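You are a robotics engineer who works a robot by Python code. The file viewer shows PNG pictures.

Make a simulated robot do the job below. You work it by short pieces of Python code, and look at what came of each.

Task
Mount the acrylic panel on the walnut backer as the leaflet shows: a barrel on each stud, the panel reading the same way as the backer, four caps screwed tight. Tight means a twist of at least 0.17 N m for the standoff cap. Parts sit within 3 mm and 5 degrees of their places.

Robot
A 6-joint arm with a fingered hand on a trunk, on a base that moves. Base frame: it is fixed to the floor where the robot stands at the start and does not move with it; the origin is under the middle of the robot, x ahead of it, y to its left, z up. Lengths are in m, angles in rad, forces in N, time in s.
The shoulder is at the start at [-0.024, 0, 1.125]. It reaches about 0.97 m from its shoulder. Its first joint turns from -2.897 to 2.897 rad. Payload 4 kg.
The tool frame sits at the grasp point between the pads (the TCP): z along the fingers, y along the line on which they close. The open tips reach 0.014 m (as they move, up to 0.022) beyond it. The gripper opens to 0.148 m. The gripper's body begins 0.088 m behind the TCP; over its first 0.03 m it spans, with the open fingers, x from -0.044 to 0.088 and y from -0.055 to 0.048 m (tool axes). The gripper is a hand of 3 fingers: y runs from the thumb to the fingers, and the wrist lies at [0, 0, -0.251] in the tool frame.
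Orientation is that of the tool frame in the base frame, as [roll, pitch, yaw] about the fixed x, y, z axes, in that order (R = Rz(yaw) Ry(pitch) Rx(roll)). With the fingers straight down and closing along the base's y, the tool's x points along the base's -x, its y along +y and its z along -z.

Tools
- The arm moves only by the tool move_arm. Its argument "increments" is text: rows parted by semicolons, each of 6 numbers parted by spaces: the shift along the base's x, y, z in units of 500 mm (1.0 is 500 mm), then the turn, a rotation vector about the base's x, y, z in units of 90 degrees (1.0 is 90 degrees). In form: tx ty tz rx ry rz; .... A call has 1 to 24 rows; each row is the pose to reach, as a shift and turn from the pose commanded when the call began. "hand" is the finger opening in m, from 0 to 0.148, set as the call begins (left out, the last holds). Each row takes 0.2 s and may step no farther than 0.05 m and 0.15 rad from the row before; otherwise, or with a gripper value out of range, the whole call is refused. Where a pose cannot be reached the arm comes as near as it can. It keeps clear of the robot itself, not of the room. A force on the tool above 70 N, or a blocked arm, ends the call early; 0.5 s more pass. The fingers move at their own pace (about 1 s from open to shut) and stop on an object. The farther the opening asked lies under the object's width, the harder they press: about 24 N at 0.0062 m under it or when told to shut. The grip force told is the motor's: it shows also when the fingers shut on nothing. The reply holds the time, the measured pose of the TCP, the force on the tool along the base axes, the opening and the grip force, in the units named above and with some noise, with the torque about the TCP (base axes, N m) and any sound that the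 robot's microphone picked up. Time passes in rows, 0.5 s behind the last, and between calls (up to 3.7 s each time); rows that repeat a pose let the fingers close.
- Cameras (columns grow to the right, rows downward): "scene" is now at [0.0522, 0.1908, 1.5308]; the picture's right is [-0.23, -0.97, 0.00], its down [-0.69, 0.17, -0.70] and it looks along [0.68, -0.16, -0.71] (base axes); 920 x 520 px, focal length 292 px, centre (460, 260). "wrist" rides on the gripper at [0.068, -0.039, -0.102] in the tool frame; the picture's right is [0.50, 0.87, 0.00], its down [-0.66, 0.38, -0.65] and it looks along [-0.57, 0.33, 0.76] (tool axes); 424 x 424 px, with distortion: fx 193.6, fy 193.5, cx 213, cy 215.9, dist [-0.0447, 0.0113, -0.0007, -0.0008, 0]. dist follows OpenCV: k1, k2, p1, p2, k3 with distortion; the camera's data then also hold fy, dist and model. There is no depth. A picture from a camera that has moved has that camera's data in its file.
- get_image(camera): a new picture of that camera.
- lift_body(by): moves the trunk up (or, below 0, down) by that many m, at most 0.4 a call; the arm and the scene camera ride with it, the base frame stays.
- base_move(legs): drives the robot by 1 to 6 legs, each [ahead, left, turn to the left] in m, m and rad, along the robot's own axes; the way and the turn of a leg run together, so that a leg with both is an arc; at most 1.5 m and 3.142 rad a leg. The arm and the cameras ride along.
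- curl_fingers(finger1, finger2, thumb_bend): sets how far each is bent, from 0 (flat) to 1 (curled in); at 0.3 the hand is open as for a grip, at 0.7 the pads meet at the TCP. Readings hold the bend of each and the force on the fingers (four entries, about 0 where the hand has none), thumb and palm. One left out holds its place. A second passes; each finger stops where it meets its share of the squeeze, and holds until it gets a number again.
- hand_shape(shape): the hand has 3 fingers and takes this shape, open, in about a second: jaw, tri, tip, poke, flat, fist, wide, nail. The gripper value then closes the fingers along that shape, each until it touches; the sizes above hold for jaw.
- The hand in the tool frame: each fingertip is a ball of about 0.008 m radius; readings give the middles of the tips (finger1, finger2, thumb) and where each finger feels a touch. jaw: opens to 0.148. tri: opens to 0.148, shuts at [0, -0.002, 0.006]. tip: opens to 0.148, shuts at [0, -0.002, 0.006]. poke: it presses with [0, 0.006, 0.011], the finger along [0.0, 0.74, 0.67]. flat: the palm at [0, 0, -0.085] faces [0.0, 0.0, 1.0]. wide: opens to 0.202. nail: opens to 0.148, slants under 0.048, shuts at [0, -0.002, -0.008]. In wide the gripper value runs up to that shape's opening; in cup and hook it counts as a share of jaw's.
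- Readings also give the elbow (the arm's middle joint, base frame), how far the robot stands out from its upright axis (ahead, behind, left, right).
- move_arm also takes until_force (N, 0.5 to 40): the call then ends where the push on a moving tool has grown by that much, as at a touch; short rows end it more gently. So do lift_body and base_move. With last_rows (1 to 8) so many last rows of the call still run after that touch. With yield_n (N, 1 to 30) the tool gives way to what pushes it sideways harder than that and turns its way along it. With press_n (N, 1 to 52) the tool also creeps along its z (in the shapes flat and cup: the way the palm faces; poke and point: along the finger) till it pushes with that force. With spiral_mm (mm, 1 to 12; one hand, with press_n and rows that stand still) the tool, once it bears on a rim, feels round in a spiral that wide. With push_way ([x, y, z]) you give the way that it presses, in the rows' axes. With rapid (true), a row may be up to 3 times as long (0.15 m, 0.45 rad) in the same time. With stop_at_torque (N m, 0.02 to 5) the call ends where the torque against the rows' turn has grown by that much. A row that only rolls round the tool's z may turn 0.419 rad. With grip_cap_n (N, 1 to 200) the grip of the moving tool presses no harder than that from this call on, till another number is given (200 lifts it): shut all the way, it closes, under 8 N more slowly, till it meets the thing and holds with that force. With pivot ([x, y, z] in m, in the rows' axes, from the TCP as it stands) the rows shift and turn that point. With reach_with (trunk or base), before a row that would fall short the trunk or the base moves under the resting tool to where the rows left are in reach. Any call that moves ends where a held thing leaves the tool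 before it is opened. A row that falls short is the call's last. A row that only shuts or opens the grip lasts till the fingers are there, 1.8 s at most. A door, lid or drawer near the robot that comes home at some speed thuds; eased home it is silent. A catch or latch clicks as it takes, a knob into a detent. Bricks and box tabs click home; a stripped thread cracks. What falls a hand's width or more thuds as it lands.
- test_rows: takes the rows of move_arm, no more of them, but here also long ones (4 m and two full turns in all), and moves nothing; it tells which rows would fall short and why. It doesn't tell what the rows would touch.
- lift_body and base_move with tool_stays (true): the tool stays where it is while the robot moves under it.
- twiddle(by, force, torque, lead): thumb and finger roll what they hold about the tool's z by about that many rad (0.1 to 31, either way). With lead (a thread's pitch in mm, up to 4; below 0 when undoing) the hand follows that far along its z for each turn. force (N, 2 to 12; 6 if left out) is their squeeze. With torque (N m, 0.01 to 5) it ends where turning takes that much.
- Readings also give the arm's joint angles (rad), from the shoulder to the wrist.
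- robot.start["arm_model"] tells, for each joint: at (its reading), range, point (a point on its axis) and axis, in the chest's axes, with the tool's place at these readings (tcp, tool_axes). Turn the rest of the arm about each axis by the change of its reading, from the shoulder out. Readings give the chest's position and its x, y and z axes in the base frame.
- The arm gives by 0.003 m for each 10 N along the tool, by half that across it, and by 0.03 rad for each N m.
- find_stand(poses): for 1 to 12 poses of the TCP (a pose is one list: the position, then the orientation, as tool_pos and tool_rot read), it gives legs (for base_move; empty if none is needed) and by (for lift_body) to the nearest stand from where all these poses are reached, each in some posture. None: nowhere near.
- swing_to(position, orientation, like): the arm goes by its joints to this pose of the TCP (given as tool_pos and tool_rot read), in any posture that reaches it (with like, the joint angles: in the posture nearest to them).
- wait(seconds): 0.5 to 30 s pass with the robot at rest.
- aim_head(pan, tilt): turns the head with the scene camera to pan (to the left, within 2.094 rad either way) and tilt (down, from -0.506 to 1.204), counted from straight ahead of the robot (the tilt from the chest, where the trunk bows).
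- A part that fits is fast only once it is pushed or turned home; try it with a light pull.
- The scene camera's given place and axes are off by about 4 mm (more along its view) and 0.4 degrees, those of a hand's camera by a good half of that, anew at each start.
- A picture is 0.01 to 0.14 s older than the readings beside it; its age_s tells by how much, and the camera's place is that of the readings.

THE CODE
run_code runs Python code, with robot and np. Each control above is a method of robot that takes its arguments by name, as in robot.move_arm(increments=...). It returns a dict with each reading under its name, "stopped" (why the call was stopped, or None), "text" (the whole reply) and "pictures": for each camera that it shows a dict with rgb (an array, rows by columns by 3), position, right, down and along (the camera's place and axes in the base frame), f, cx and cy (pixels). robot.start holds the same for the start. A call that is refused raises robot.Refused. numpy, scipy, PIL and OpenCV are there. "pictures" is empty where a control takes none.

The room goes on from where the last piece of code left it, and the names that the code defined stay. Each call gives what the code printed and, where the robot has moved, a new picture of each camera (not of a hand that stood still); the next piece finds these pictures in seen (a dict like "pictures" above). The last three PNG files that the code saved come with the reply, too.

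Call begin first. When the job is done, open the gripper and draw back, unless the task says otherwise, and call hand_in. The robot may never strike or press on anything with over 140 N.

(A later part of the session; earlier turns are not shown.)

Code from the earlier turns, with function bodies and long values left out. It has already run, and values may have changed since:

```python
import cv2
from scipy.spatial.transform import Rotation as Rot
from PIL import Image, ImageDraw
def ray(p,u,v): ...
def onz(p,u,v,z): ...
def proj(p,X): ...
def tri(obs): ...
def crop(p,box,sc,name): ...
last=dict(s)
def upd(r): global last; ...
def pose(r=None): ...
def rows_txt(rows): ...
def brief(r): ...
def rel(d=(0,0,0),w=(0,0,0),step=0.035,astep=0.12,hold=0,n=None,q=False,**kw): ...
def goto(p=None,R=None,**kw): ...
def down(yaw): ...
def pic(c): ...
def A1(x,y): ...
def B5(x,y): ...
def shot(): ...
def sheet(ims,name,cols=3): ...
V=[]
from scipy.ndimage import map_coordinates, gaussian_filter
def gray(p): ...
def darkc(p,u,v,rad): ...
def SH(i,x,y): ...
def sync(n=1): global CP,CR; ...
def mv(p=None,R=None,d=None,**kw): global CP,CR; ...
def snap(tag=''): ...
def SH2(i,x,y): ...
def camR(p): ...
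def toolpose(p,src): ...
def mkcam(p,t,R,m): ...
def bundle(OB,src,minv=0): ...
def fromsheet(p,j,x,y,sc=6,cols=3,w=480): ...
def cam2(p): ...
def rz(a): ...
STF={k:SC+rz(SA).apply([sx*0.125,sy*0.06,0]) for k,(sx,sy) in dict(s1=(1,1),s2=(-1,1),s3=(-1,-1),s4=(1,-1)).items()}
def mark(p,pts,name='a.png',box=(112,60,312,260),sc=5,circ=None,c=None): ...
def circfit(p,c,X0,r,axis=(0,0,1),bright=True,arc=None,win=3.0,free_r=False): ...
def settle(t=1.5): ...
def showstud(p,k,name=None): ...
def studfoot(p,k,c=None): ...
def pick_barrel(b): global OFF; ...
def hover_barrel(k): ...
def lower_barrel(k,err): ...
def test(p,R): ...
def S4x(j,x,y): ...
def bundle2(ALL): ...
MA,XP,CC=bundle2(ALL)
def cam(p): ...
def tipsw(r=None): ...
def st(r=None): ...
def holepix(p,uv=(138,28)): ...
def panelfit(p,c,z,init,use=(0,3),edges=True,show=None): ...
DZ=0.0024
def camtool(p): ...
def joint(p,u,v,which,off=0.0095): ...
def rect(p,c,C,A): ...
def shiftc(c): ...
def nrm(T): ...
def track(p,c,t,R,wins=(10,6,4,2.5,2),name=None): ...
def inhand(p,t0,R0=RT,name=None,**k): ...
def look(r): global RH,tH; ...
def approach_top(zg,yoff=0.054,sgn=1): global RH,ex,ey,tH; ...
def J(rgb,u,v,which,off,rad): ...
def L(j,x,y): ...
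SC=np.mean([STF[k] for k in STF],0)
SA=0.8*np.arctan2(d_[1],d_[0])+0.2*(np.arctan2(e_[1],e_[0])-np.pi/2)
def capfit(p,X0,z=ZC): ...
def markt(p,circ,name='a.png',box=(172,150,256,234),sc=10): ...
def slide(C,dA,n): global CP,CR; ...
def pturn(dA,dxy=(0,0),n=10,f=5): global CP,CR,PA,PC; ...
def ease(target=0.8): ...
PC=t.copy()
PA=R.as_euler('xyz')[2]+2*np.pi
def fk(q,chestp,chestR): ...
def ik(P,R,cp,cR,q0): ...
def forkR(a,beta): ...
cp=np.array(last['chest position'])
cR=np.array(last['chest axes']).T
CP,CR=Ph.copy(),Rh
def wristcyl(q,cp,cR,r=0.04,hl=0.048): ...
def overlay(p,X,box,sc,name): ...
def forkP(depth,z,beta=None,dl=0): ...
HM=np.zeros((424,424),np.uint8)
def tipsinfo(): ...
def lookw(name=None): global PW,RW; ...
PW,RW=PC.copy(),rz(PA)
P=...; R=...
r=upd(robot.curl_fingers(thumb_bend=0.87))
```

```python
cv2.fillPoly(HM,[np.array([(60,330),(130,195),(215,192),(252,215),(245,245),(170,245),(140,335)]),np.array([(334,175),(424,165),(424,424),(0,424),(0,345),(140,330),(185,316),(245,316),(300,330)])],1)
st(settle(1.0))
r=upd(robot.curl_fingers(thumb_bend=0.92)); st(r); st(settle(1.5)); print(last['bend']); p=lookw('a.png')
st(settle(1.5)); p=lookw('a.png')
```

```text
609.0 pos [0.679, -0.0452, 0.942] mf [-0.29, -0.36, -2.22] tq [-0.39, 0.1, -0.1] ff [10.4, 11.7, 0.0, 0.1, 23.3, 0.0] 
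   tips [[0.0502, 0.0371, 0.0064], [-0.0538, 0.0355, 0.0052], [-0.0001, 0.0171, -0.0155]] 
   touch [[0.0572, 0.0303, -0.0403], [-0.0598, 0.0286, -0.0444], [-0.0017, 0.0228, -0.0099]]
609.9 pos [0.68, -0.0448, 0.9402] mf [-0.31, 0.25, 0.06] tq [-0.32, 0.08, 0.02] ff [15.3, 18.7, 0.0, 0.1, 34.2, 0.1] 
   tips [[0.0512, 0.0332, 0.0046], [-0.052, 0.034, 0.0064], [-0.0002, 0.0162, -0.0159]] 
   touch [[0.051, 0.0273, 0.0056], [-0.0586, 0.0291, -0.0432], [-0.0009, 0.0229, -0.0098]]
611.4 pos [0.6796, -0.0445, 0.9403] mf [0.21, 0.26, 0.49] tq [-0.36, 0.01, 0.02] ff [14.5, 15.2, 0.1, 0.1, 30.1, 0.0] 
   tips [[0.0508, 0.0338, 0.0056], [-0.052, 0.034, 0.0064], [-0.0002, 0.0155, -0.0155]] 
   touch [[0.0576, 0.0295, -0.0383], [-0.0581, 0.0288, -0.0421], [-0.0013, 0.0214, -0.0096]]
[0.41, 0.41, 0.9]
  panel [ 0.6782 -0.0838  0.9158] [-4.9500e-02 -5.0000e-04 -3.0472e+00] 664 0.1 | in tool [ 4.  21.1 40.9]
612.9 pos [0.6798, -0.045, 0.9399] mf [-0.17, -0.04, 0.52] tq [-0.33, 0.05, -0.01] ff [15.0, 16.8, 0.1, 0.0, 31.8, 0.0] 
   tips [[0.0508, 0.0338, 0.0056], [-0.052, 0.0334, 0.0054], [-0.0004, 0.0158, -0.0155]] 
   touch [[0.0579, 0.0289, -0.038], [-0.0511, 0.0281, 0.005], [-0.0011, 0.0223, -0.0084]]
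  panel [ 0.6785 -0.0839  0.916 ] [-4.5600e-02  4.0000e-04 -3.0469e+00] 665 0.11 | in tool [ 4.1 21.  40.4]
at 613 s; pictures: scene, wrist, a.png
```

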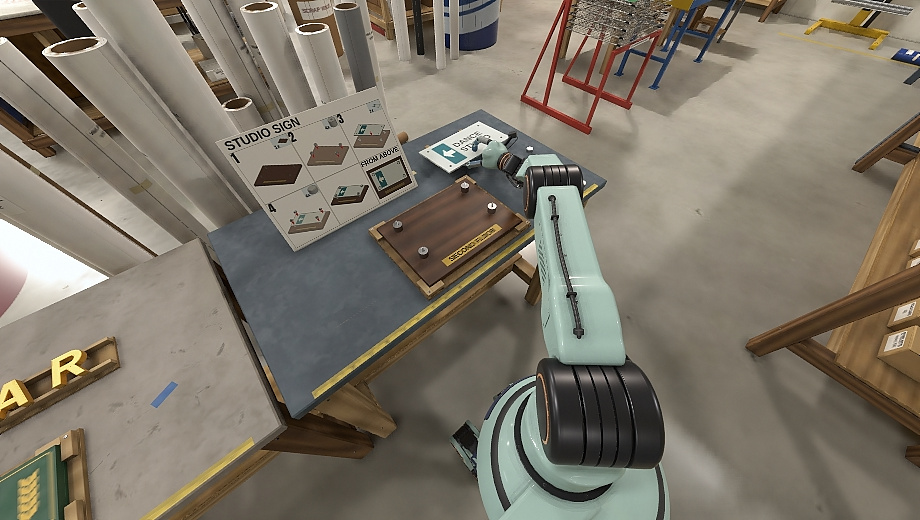

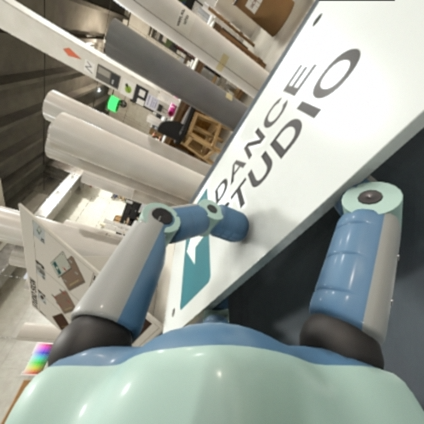

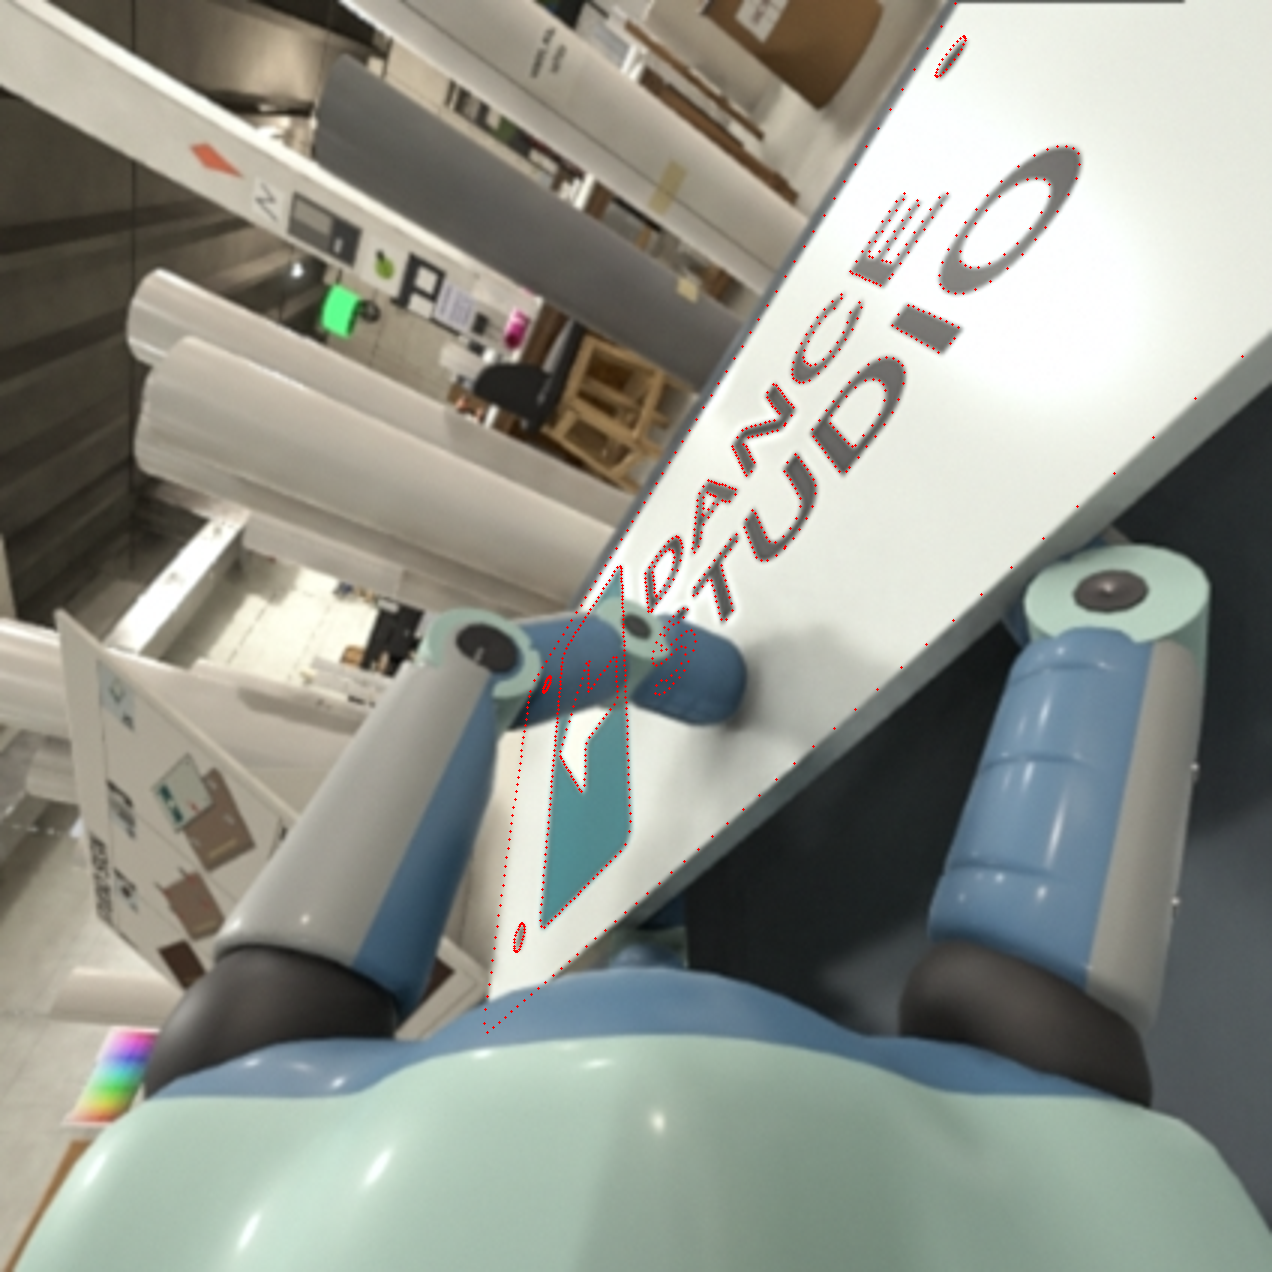

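```python
def looki(name=None):
    """track with the last in-hand pose as the start"""
    global tI,RI,PW,RW
    p=dict(pic('wrist'));p['tp']=np.array(last['tool_pos']);p['tr']=np.array(last['tool_rot'])
    tI,RI,n,e=track(p,camtool(p),tI,RI,name=name); tp,TR=toolpose(p,'avg'); PW=tp+TR.apply(tI);RW=TR*RI
    print('  panel',PW.round(4),RW.as_euler('xyz').round(4),n,round(e,2),'| in tool',(tI*1000).round(1),((RI*RI0.inv()).as_rotvec()*1000).round(1)); return p
tp,TR=toolpose(p,'avg'); tI=TR.inv().apply(PW-tp);RI=TR.inv()*RW;RI0=RI
for i in range(3):
    r=mv(d=[0,0,0.005],step=0.0015,hold=3); st(r); p=looki('a.png')
st(settle(3)); p=looki('a.png')
```

```text
614.4 pos [0.679, -0.046, 0.9443] mf [-0.04, -0.47, -1.4] tq [-0.16, 0.13, 0.01] ff [15.3, 17.7, 0.1, 0.0, 31.7, 0.0] 
   tips [[0.0517, 0.034, 0.0047], [-0.0521, 0.0345, 0.0044], [0.0005, 0.0172, -0.0163]] 
   touch [[0.0503, 0.0288, 0.0051], [-0.0522, 0.0289, 0.0051], [-0.0001, 0.0226, -0.0087]]
  panel [ 0.678  -0.0845  0.9181] [-7.2600e-02  6.0000e-04 -3.0476e+00] 665 0.1 | in tool [ 4.2 22.5 40.5] [-17.5   0.1  -2.1]
615.9 pos [0.6807, -0.0441, 0.9497] mf [0.16, 0.08, -3.32] tq [0.07, 0.0, -0.01] ff [15.4, 16.3, 0.0, 0.0, 28.7, 0.0] 
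   tips [[0.0505, 0.0347, 0.0053], [-0.0519, 0.0345, 0.0054], [-0.0003, 0.0171, -0.0162]] 
   touch [[0.0502, 0.0306, 0.0047], [-0.0522, 0.0302, 0.0051], [-0.0009, 0.0243, -0.01]]
  panel [ 0.6792 -0.0821  0.9216] [-0.098   0.0078 -3.048 ] 667 0.1 | in tool [ 4.2 24.2 40.4] [-36.1   0.6   0.9]
617.5 pos [0.6816, -0.0454, 0.9543] mf [-0.08, -0.48, -3.23] tq [0.15, -0.01, -0.02] ff [13.5, 14.0, 0.0, 0.0, 23.9, 0.0] 
   tips [[0.0505, 0.0347, 0.0053], [-0.0519, 0.0345, 0.0054], [0.0004, 0.0177, -0.0155]] 
   touch [[0.0505, 0.0294, 0.0048], [-0.0522, 0.0303, 0.0054], [-0.0009, 0.0243, -0.0104]]
  panel [ 0.6796 -0.0835  0.9264] [-0.1019  0.0103 -3.048 ] 666 0.1 | in tool [ 4.2 24.2 40.3] [-39.7   0.3   2.6]
620.5 pos [0.6816, -0.0454, 0.9543] mf [-0.1, -0.03, -3.45] tq [0.15, -0.03, 0.0] ff [15.3, 15.8, 0.0, 0.0, 27.7, 0.1] 
   tips [[0.0509, 0.0358, 0.0053], [-0.0519, 0.0345, 0.0054], [-0.0001, 0.018, -0.0157]] 
   touch [[0.0511, 0.0312, 0.0044], [-0.0522, 0.0299, 0.005], [-0.0009, 0.024, -0.0104]]
  panel [ 0.6796 -0.0836  0.926 ] [-0.103   0.0113 -3.0483] 663 0.1 | in tool [ 4.2 24.6 40.5] [-40.8   0.6   2.5]
at 621 s; pictures: scene, wrist, a.png
```

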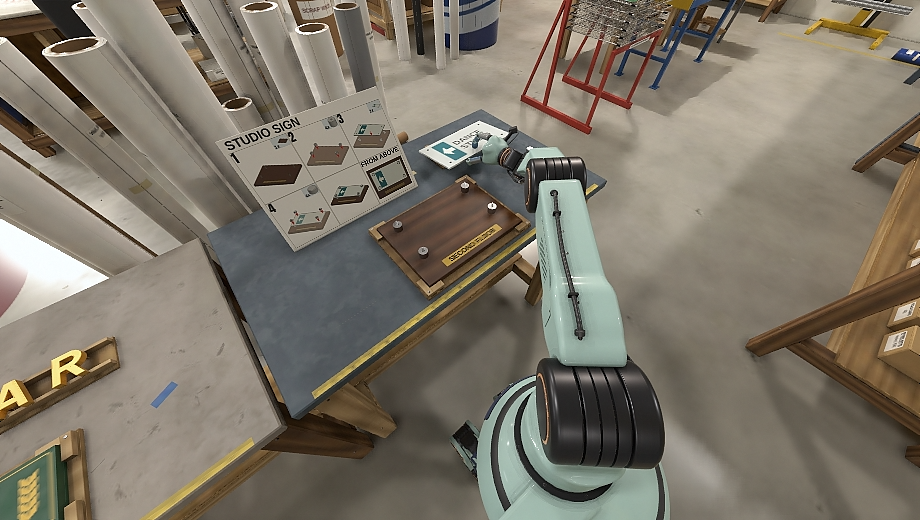

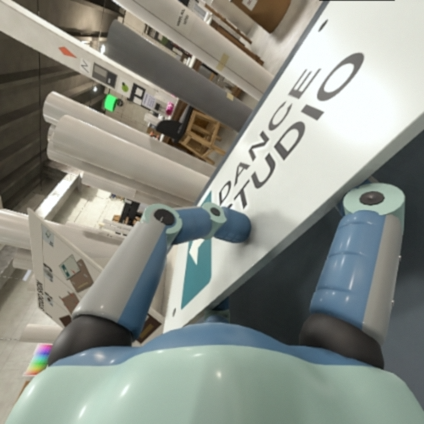

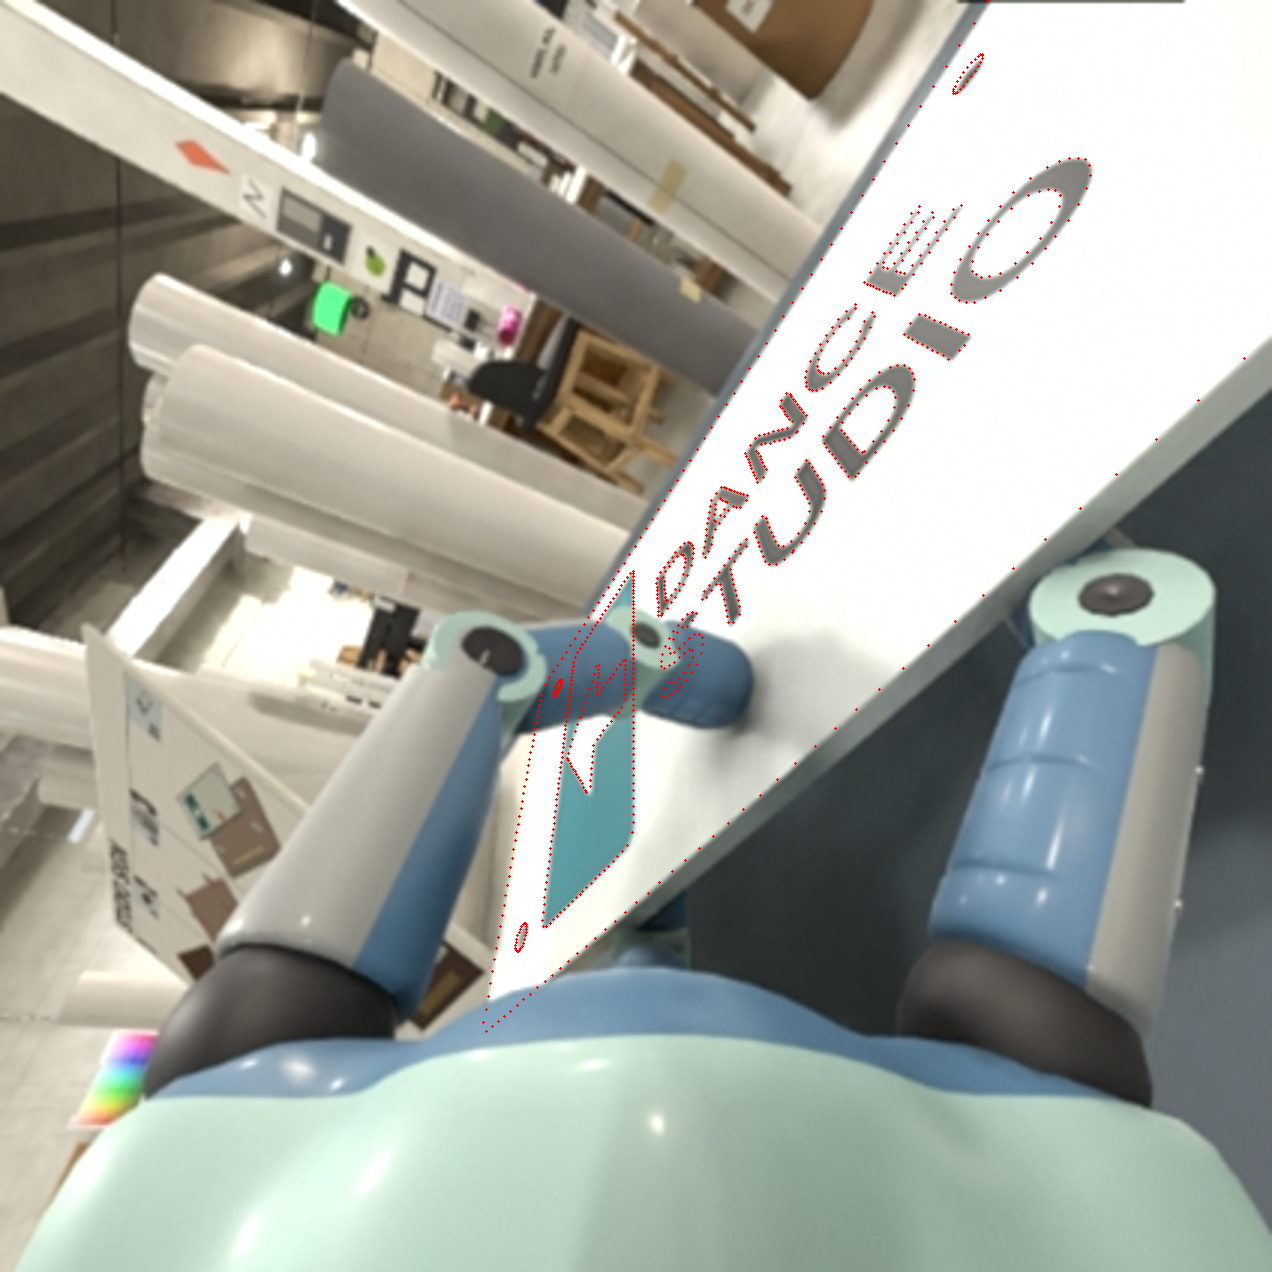

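```python
def toolfor(Pw,Rw):
    TR=Rw*RI.inv(); return np.array(Pw)-TR.apply(tI),TR
RD=rz(SA+np.pi)
mv(d=[0,0,0.025],step=0.004)
P,R=toolfor([0.682,-0.075,0.995],RD); r=mv(P,R,step=0.005,astep=0.015,hold=2); st(r); p=looki()
rows=[]
for Pw in ([0.69,0.05,0.995],[0.72,0.15,0.995],[0.83,0.168,0.995],[SC[0],SC[1],0.995],[SC[0],SC[1],0.935]):
    P,R=toolfor(Pw,RD); rows.append((P-CP,(R*CR.inv()).as_rotvec())); q,e,m=ik(P,R,cp,cR,last['joint angles']); X,w,ax=wristcyl(q,cp,cR); print(q.round(2),round(m,2),X[X[:,2].argmin()].round(3))
print(robot.test_rows(increments=rows_txt(rows))['text'])
```

```text
624.7 pos [0.6846, -0.0342, 1.0205] mf [-0.23, 0.15, -3.28] tq [0.14, -0.01, -0.01] ff [13.3, 13.8, 0.0, 0.0, 23.6, 0.0] 
   tips [[0.0512, 0.0348, 0.005], [-0.0519, 0.0345, 0.0054], [0.0001, 0.0169, -0.016]] 
   touch [[0.0506, 0.0292, 0.0054], [-0.0521, 0.0307, 0.0044], [-0.0009, 0.0239, -0.0103]]
  panel [ 0.6813 -0.0742  0.9965] [ 6.0000e-04 -3.9000e-03 -3.0831e+00] 674 0.1 | in tool [ 4.3 24.2 40.4] [-39.6   1.1   2.5]
[0.84 0.94 0.   1.55 2.24 1.29 0.49] 0.62 [0.71  0.342 0.958]
[0.95 0.83 0.   1.89 2.18 1.47 0.34] 0.54 [0.749 0.442 0.962]
[0.82 0.72 0.   2.22 2.31 1.58 0.14] 0.35 [0.869 0.461 0.969]
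[0.56 0.67 0.   2.45 2.56 1.7  0.  ] 0.12 [0.992 0.461 0.976]
[ 0.54  0.87  0.    2.37  2.57  1.8  -0.06] 0.2 [0.898 0.459 0.913]
every row is in reach
fingertips at the last pose, as now bent (base frame): [[0.899, 0.203, 0.925], [1.002, 0.205, 0.924], [0.95, 0.225, 0.942]]
at 625 s; pictures: scene, wrist
```

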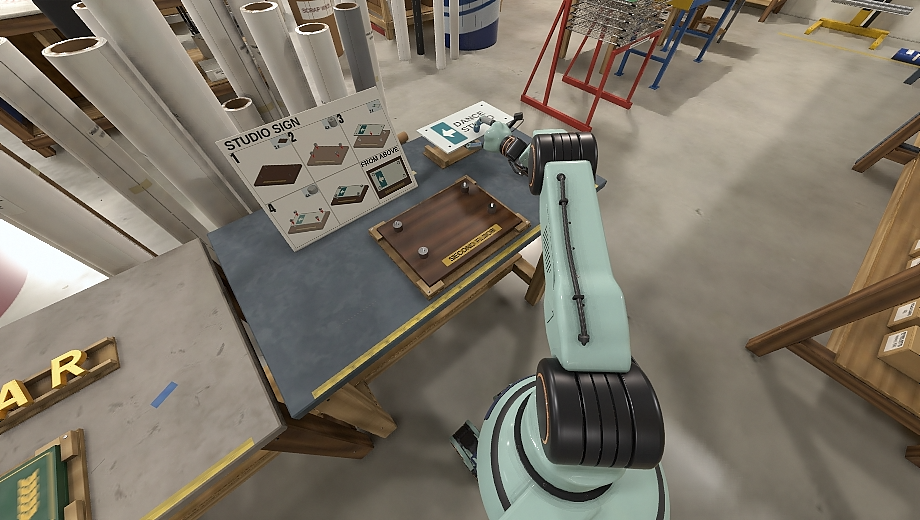

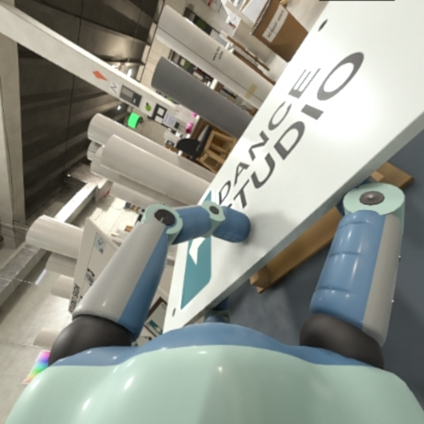

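```python
for Pw in ([0.69,0.05,0.995],[0.72,0.135,0.995],[0.83,0.160,0.99],[SC[0],SC[1]-0.01,0.98]):
    P,R=toolfor(Pw,RD); r=mv(P,R,step=0.008,hold=1); print(r['finger forces']); p=looki()
    if r['stopped']: break
settle(2); p=looki(); st(); VV=[p]
c=cam(p)
circ=[]
for k in STF: circ+=[(STF[k],0.003),(np.r_[STF[k][:2],0.927],0.0125),(np.r_[STF[k][:2],0.907],0.0125)]
mark(p,[],box=(0,0,424,424),sc=3,circ=circ)
```

```text
[13.3, 13.7, 0.0, 0.0, 23.3, 0.0]
  panel [0.6913 0.0501 0.997 ] [ 4.0000e-04 -3.9000e-03 -3.0829e+00] 674 0.11 | in tool [ 4.3 24.2 40.4] [-39.7   1.2   2.5]
[13.8, 14.4, 0.0, 0.0, 24.5, 0.0]
  panel [0.7198 0.1346 0.9961] [ 2.4000e-03 -2.9000e-03 -3.0827e+00] 670 0.11 | in tool [ 4.4 24.2 40.5] [-38.6   1.2   3.3]
[13.2, 13.7, 0.1, 0.0, 23.5, 0.0]
  panel [0.8304 0.1601 0.9895] [ 1.2000e-03 -2.2000e-03 -3.0827e+00] 675 0.11 | in tool [ 4.4 24.1 40.5] [-39.6   1.    3.2]
[12.9, 13.6, 0.0, 0.0, 23.1, 0.0]
  panel [0.9461 0.1595 0.9807] [ 1.1000e-03 -2.9000e-03 -3.0822e+00] 678 0.11 | in tool [ 4.4 24.1 40.4] [-39.4   0.6   3.1]
  panel [0.9459 0.1593 0.9804] [ 1.0000e-03 -2.8000e-03 -3.0822e+00] 677 0.11 | in tool [ 4.4 24.4 40.6] [-39.6   0.9   3. ]
639.9 pos [0.948, 0.2001, 1.0043] mf [-0.26, 0.03, -3.38] tq [0.15, 0.0, 0.03] ff [14.9, 15.4, 0.0, 0.1, 26.8, 0.1] 
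   tips [[0.0498, 0.0362, 0.0045], [-0.0519, 0.0345, 0.0054], [-0.0002, 0.018, -0.0153]] 
   touch [[0.0514, 0.0298, 0.0054], [-0.0521, 0.0297, 0.0051], [0.0002, 0.0239, -0.0096]]
at 640 s; pictures: scene, wrist, a.png
```

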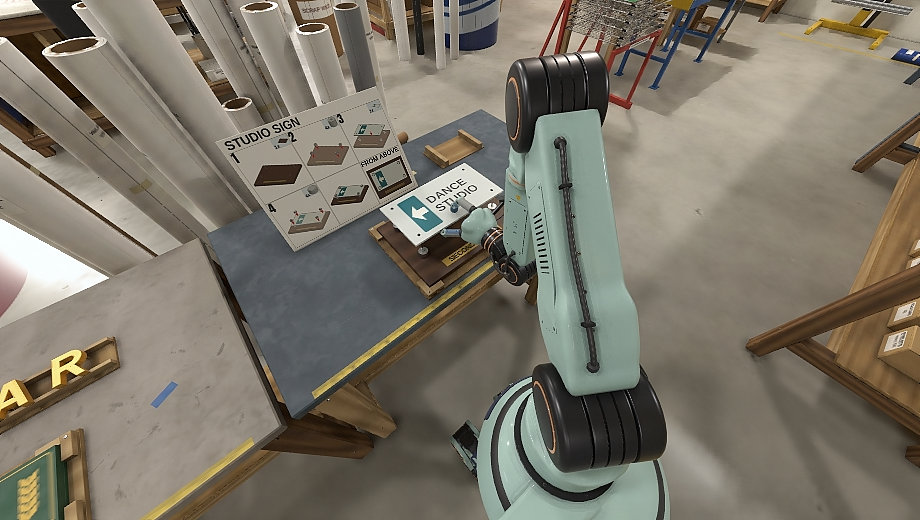

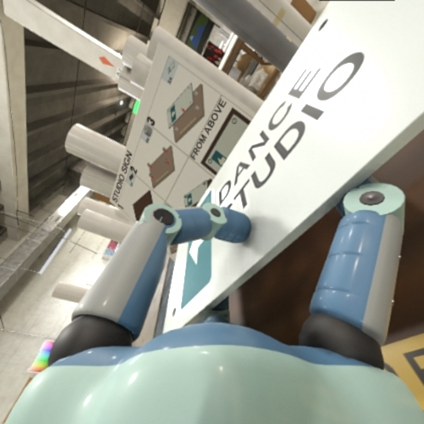

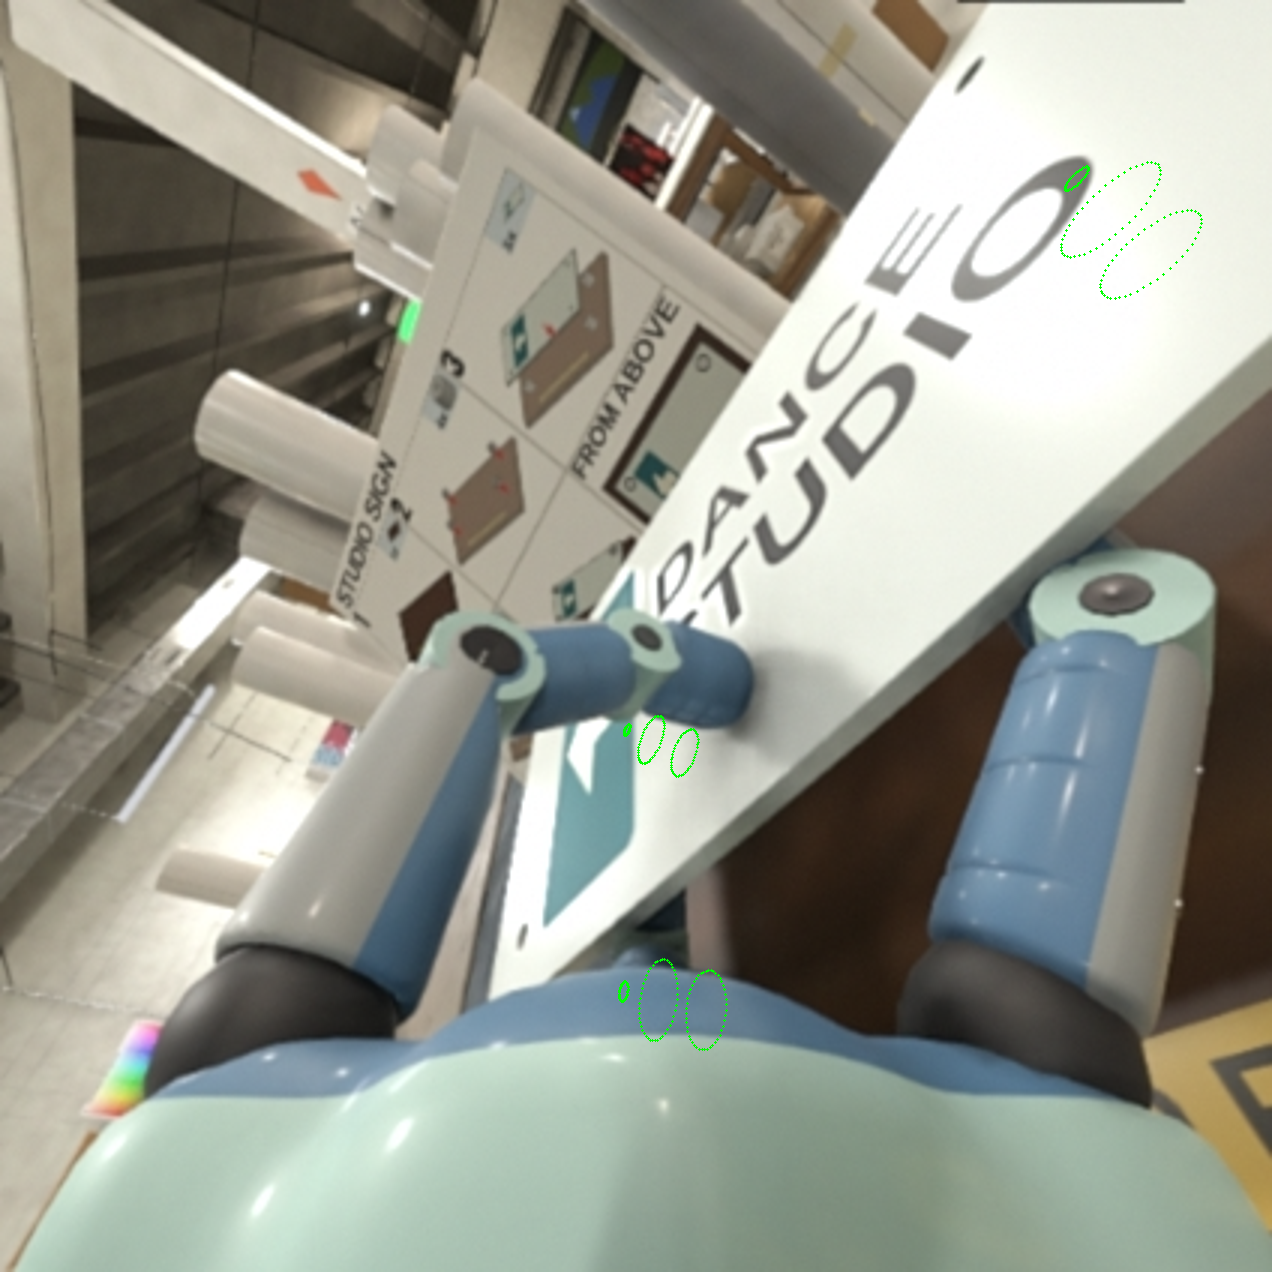

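```python
def rectw(p,c,x0,x1,y0,y1,z,res=0.00025):
    gx_,gy_=np.meshgrid(np.arange(x0,x1,res),np.arange(y0,y1,res)); Pw=np.stack([gx_.ravel(),gy_.ravel(),np.full(gx_.size,z)],1); uv=proj(c,Pw)
    o=np.stack([map_coordinates(p['rgb'][...,k].astype(float),[uv[:,1],uv[:,0]],order=1).reshape(gx_.shape) for k in range(3)],2)
    return o[:,::-1]
P,R=toolfor([SC[0],SC[1],0.958],RD); r=mv(P,R,step=0.003,until_force=2,hold=2); settle(1.5); p=looki(); VV.append(p)
def camCC(i):
    q=dict(CC[i]); t,R=toolpose(V[i],'avg'); q['position']=q['position']+R.apply([0,0,-DZ]); return q
box=(0.83,0.97,0.25,0.32)
imsr=[rectw(V[26],camCC(26),*box,0.9075),rectw(V[44],cam(V[44]),*box,0.9075),rectw(VV[0],cam(VV[0]),*box,0.9075),rectw(VV[1],cam(VV[1]),*box,0.9075)]
out=[]
for a in imsr:
    im=Image.fromarray(a.astype(np.uint8)).resize((a.shape[1]*2,a.shape[0]*2)); d=ImageDraw.Draw(im)
    for x in range(0,im.width,80): d.line([x,0,x,im.height],fill=(0,255,0))
    for y in range(0,im.height,80): d.line([0,y,im.width,y],fill=(0,255,0))
    out.append(im)
sheet(out,'a.png',2)
```

```text
panel [0.9468 0.1692 0.9581] [ 1.0000e-03 -3.1000e-03 -3.0831e+00] 675 0.11 | in tool [ 4.4 24.3 40.5] [-39.    1.4   2.8]
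at 644 s; pictures: scene, wrist
```

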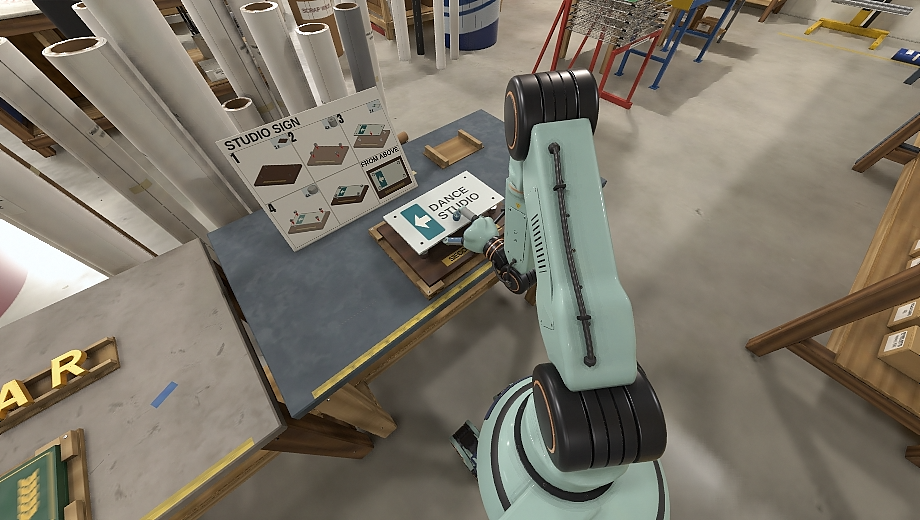

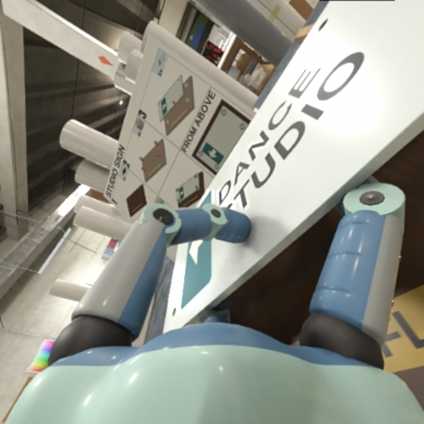

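View /workdir/runs/start0/a.png

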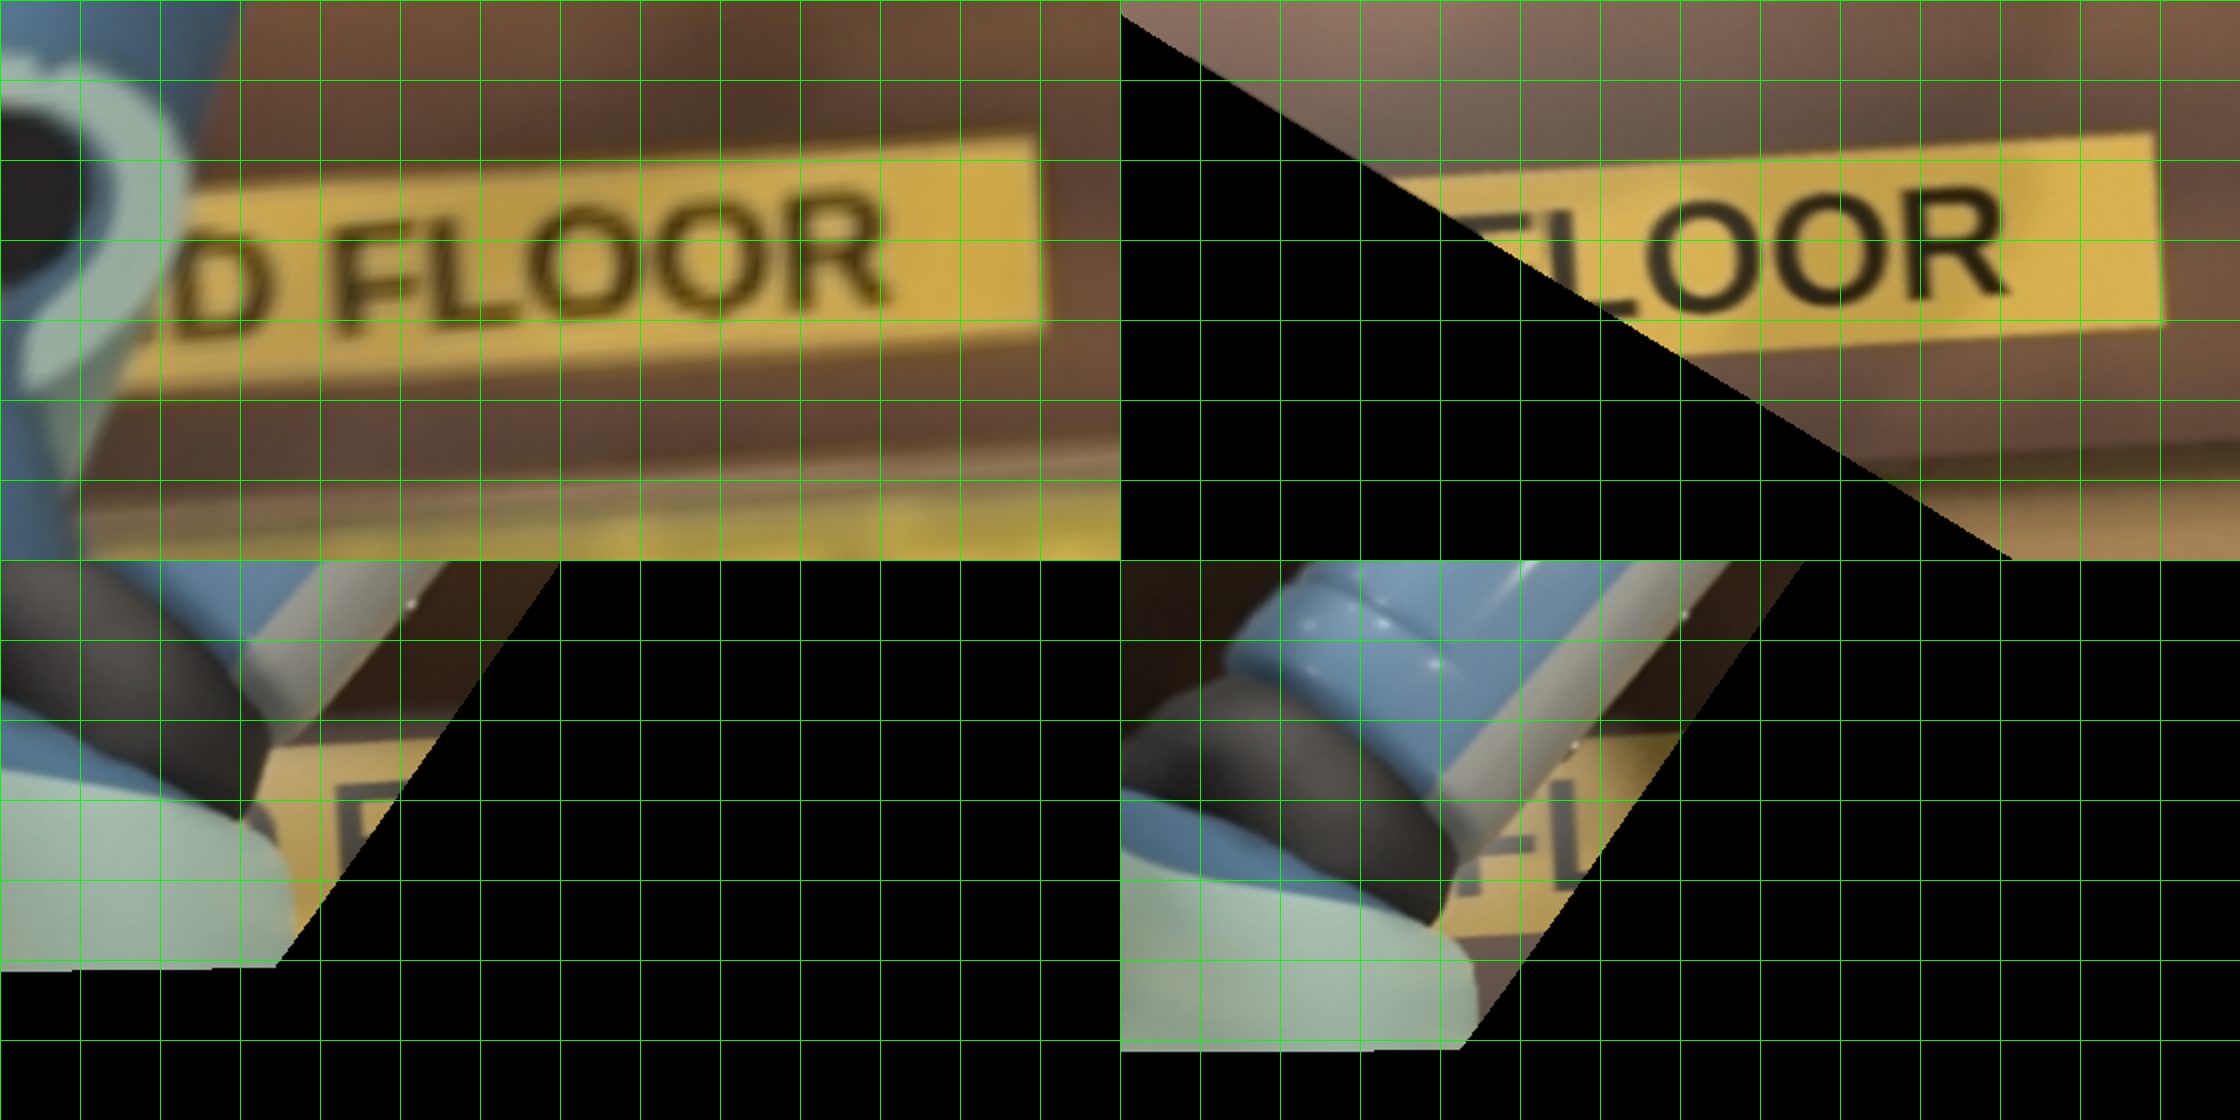

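```python
SA=0.0603; RD=rz(SA+np.pi); TG=np.array([SC[0],SC[1]-0.0002])
def perr():
    w=(RD*RW.inv()).as_rotvec(); return TG-PW[:2],w
def trim(dz,gain=0.8,**kw):
    e,w=perr(); w=w*gain; arm=CP-PW
    d=np.r_[e*gain,dz]+Rot.from_rotvec(w).apply(arm)-arm
    r=mv(d=d,R=Rot.from_rotvec(w)*CR,n=max(2,int(abs(dz)/0.0015)),hold=3,**kw); p=looki(); e,w=perr(); print('   err mm',(e*1000).round(2),'mrad',(w*1000).round(1),'mf',r.get('mean force')); return r,p
r,p=trim(-0.005,until_force=2)
r,p=trim(-0.0035,until_force=2); st(r)
```

```text
panel [0.9455 0.1673 0.9536] [ 2.1000e-03 -3.2000e-03 -3.0817e+00] 677 0.11 | in tool [ 4.4 24.1 40.5] [-38.7   0.9   3.3]
   err mm [1.24 0.82] mrad [ 2.3 -3.   0.4] mf [0.08, 0.21, -3.6]
  panel [0.9477 0.1668 0.9495] [ 2.5000e-03 -2.6000e-03 -3.0821e+00] 676 0.11 | in tool [ 4.4 24.1 40.5] [-38.7   0.9   3.3]
   err mm [-0.89  1.34] mrad [ 2.7 -2.4  0.8] mf [-0.11, 0.09, -3.1]
646.3 pos [0.9513, 0.2078, 0.9732] mf [-0.11, 0.09, -3.1] tq [0.15, 0.03, 0.01] ff [12.9, 13.5, 0.0, 0.1, 23.0, 0.0] 
   tips [[0.0507, 0.0351, 0.0054], [-0.0519, 0.0345, 0.0054], [-0.0003, 0.017, -0.0146]] 
   touch [[0.0507, 0.0299, 0.0044], [-0.0519, 0.0289, 0.005], [-0.0023, 0.0235, -0.0102]]
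at 646 s; pictures: scene, wrist
```

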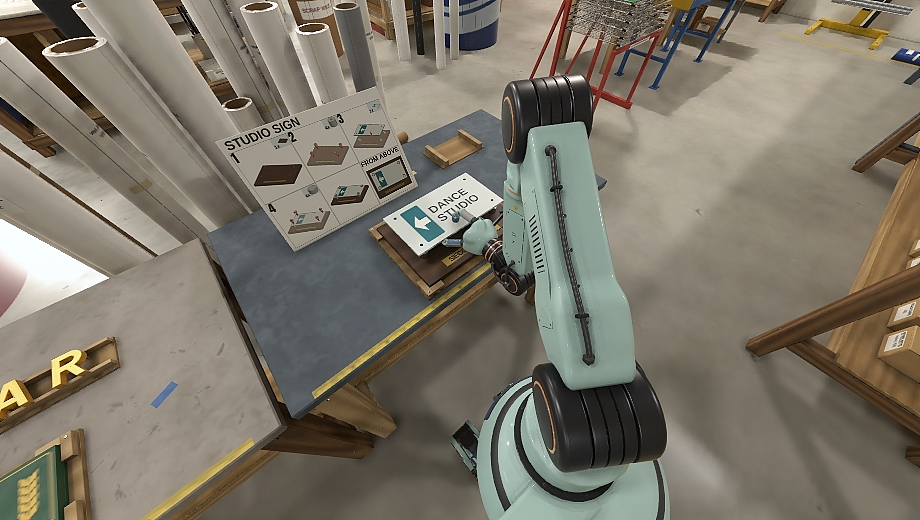

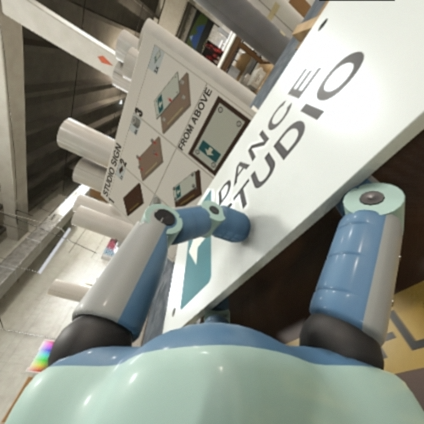

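```python
def labelimg(p,c): 
    a=rectw(p,c,0.895,0.94,0.265,0.305,0.9075,res=0.0001); return a
def feat(a):
    g=np.log(a[...,0]+8); g=gaussian_filter(g,4); gy_,gx_=np.gradient(g); return gx_,gy_
def labelmask(p,c,x0=0.895,x1=0.94,y0=0.265,y1=0.305,res=0.0001):
    gx_,gy_=np.meshgrid(np.arange(x0,x1,res),np.arange(y0,y1,res)); uv=proj(c,np.stack([gx_.ravel(),gy_.ravel(),np.full(gx_.size,0.9075)],1))
    M=np.zeros((424,424),np.uint8); cv2.fillPoly(M,[np.array([(409,200),(421,200),(421,405),(388,370),(388,340),(396,300)])],1)
    ok=(uv[:,0]>0)&(uv[:,0]<423)&(uv[:,1]>0)&(uv[:,1]<423); m=np.zeros(len(uv)); m[ok]=M[uv[ok,1].astype(int),uv[ok,0].astype(int)]
    return m.reshape(gx_.shape)[:,::-1]
def camS(i,k):
    c=camCC(i) if i in CC else cam(V[i]); c=dict(c)
    if i not in CC:
        globals()['ZF']=0.907; f=studfoot(V[i],k,c); c['position']=c['position']+np.r_[STF[k][:2]-f,0]; print(i,'shift',(STF[k][:2]-f)*1000)
    return c
REF=[feat(labelimg(V[26],camS(26,'s2'))),feat(labelimg(V[25],camS(25,'s2'))),feat(labelimg(V[45],camS(45,'s2')))]
from scipy.signal import fftconvolve
def labeloff(p,refs=(0,)):
    c=cam(p); fx,fy=feat(labelimg(p,c)); m=labelmask(p,c); out=[]
    for j in refs:
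        rx,ry=[np.clip(a,-0.08,0.08) for a in REF[j]]; cc=fftconvolve(rx,(np.clip(fx,-.08,.08)*m)[::-1,::-1],'same')+fftconvolve(ry,(np.clip(fy,-.08,.08)*m)[::-1,::-1],'same')
        cy,cx=np.array(cc.shape)//2; sub=cc[cy-35:cy+36,cx-35:cx+36]; i,j_=np.unravel_index(sub.argmax(),sub.shape); out.append([-(j_-35)*0.1,(i-35)*0.1])
    return np.array(out)
for q in (VV[1],p): print(labeloff(q,(0,1,2)))
sheet([Image.fromarray(a.astype(np.uint8)) for a in (labelimg(V[26],camS(26,'s2')),labelimg(V[25],camS(25,'s2')),labelimg(V[45],camS(45,'s2')),labelimg(VV[1],cam(VV[1]))*(0.5+0.5*labelmask(VV[1],cam(VV[1]))[...,None]),labelimg(p,cam(p))*(0.5+0.5*labelmask(p,cam(p))[...,None]))],'b.png',3)
```

```text
45 shift [-0.95934474  0.31767399]
[[-0.2 -0.1]
 [-3.5 -0.8]
 [-0.5 -0.9]]
[[ 0.1  0.3]
 [-3.2 -0.8]
 [-0.1 -0.4]]
45 shift [-0.95934474  0.31767399]
at 646 s; pictures: b.png
```

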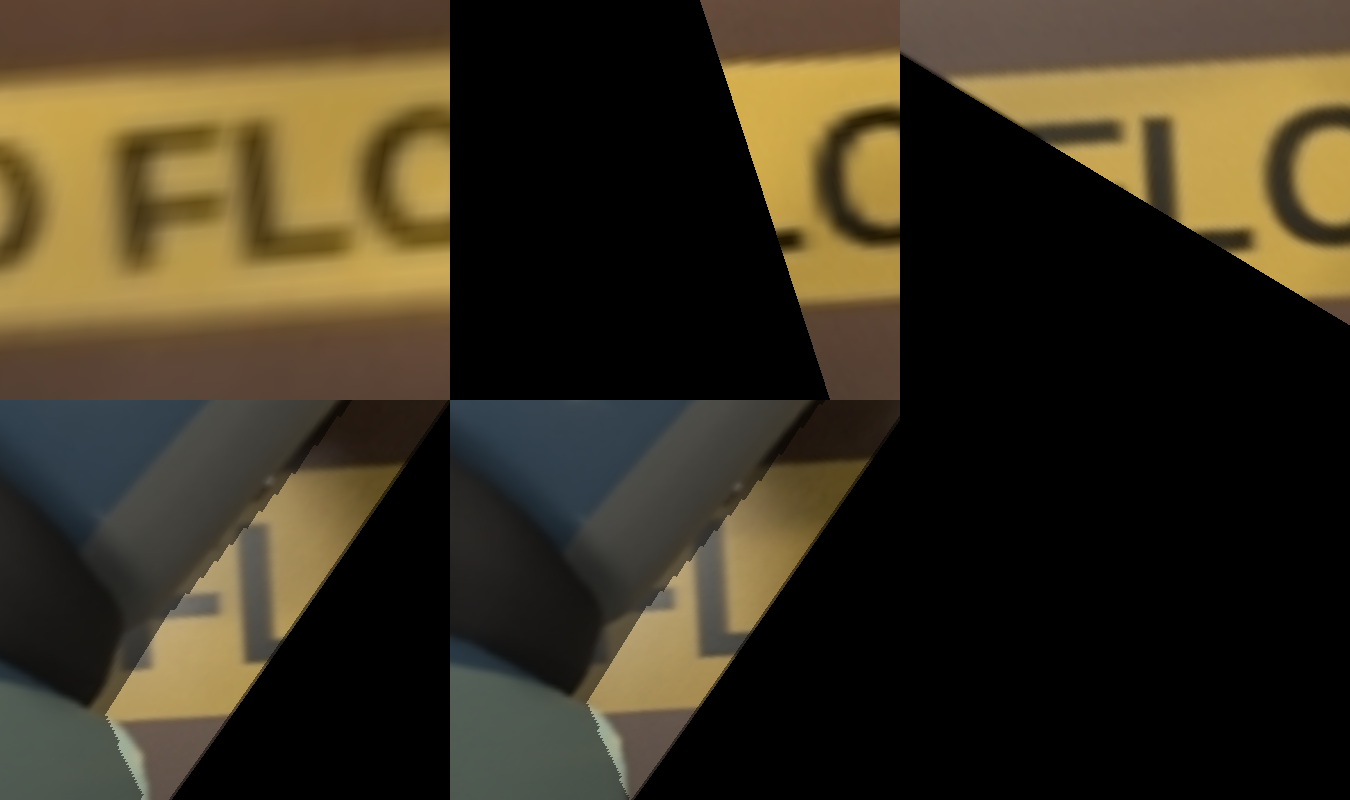

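```python
def meas():
    global PW
    p=looki(); o=labeloff(p,(0,2)).mean(0); PW=PW+np.r_[o*0.001,0]; e,w=perr(); print('   label',o.round(2),'err mm',(e*1000).round(2),'mrad',(w*1000).round(1),'mf',last.get('mean force'),'tq',last['wrist_torque']); return e,w,p
e=np.array([-0.0009,0.0012])
for it in range(4):
    r=mv(d=[e[0]*0.6,e[1]*0.6,-0.0003],n=1,hold=3); e,w,p=meas()
    if np.linalg.norm(e)<0.0005: break
for i in range(3):
    r=mv(d=[0,0,-0.002],n=2,hold=3,until_force=2); e,w,p=meas()
    if r['stopped'] or r['mean force'][2]>-2.3: break
```

```text
panel [0.947  0.1687 0.949 ] [ 1.7000e-03 -3.0000e-03 -3.0825e+00] 675 0.11 | in tool [ 4.4 24.3 40.6] [-38.4   1.5   3.1]
   label [ 0.05 -0.6 ] err mm [-0.29 -0.  ] mrad [ 1.9 -2.9  1.2] mf [-0.09, 0.04, -3.51] tq [0.16, -0.01, 0.0]
  panel [0.9466 0.1687 0.949 ] [ 2.0000e-03 -2.2000e-03 -3.0836e+00] 676 0.1 | in tool [ 4.4 24.3 40.6] [-38.5   1.3   3. ]
   label [-0.4  -0.05] err mm [ 0.59 -0.51] mrad [ 2.1 -2.1  2.3] mf [0.29, -0.16, -3.13] tq [0.16, -0.04, 0.0]
  panel [0.9473 0.1696 0.9456] [ 1.4000e-03 -2.7000e-03 -3.0822e+00] 676 0.1 | in tool [ 4.4 24.3 40.6] [-38.5   1.2   3.1]
   label [-0.3  -0.55] err mm [-0.26 -0.93] mrad [ 1.6 -2.6  0.9] mf [-0.3, -0.01, -3.07] tq [0.13, -0.03, -0.02]
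  panel [0.9474 0.1692 0.9441] [ 2.2000e-03 -1.8000e-03 -3.0829e+00] 676 0.11 | in tool [ 4.4 24.3 40.6] [-38.3   1.6   3.1]
   label [-0.55 -0.05] err mm [-0.07 -1.05] mrad [ 2.3 -1.6  1.6] mf [-0.07, -0.1, -3.72] tq [0.14, 0.03, 0.0]
at 651 s; pictures: scene, wrist
```

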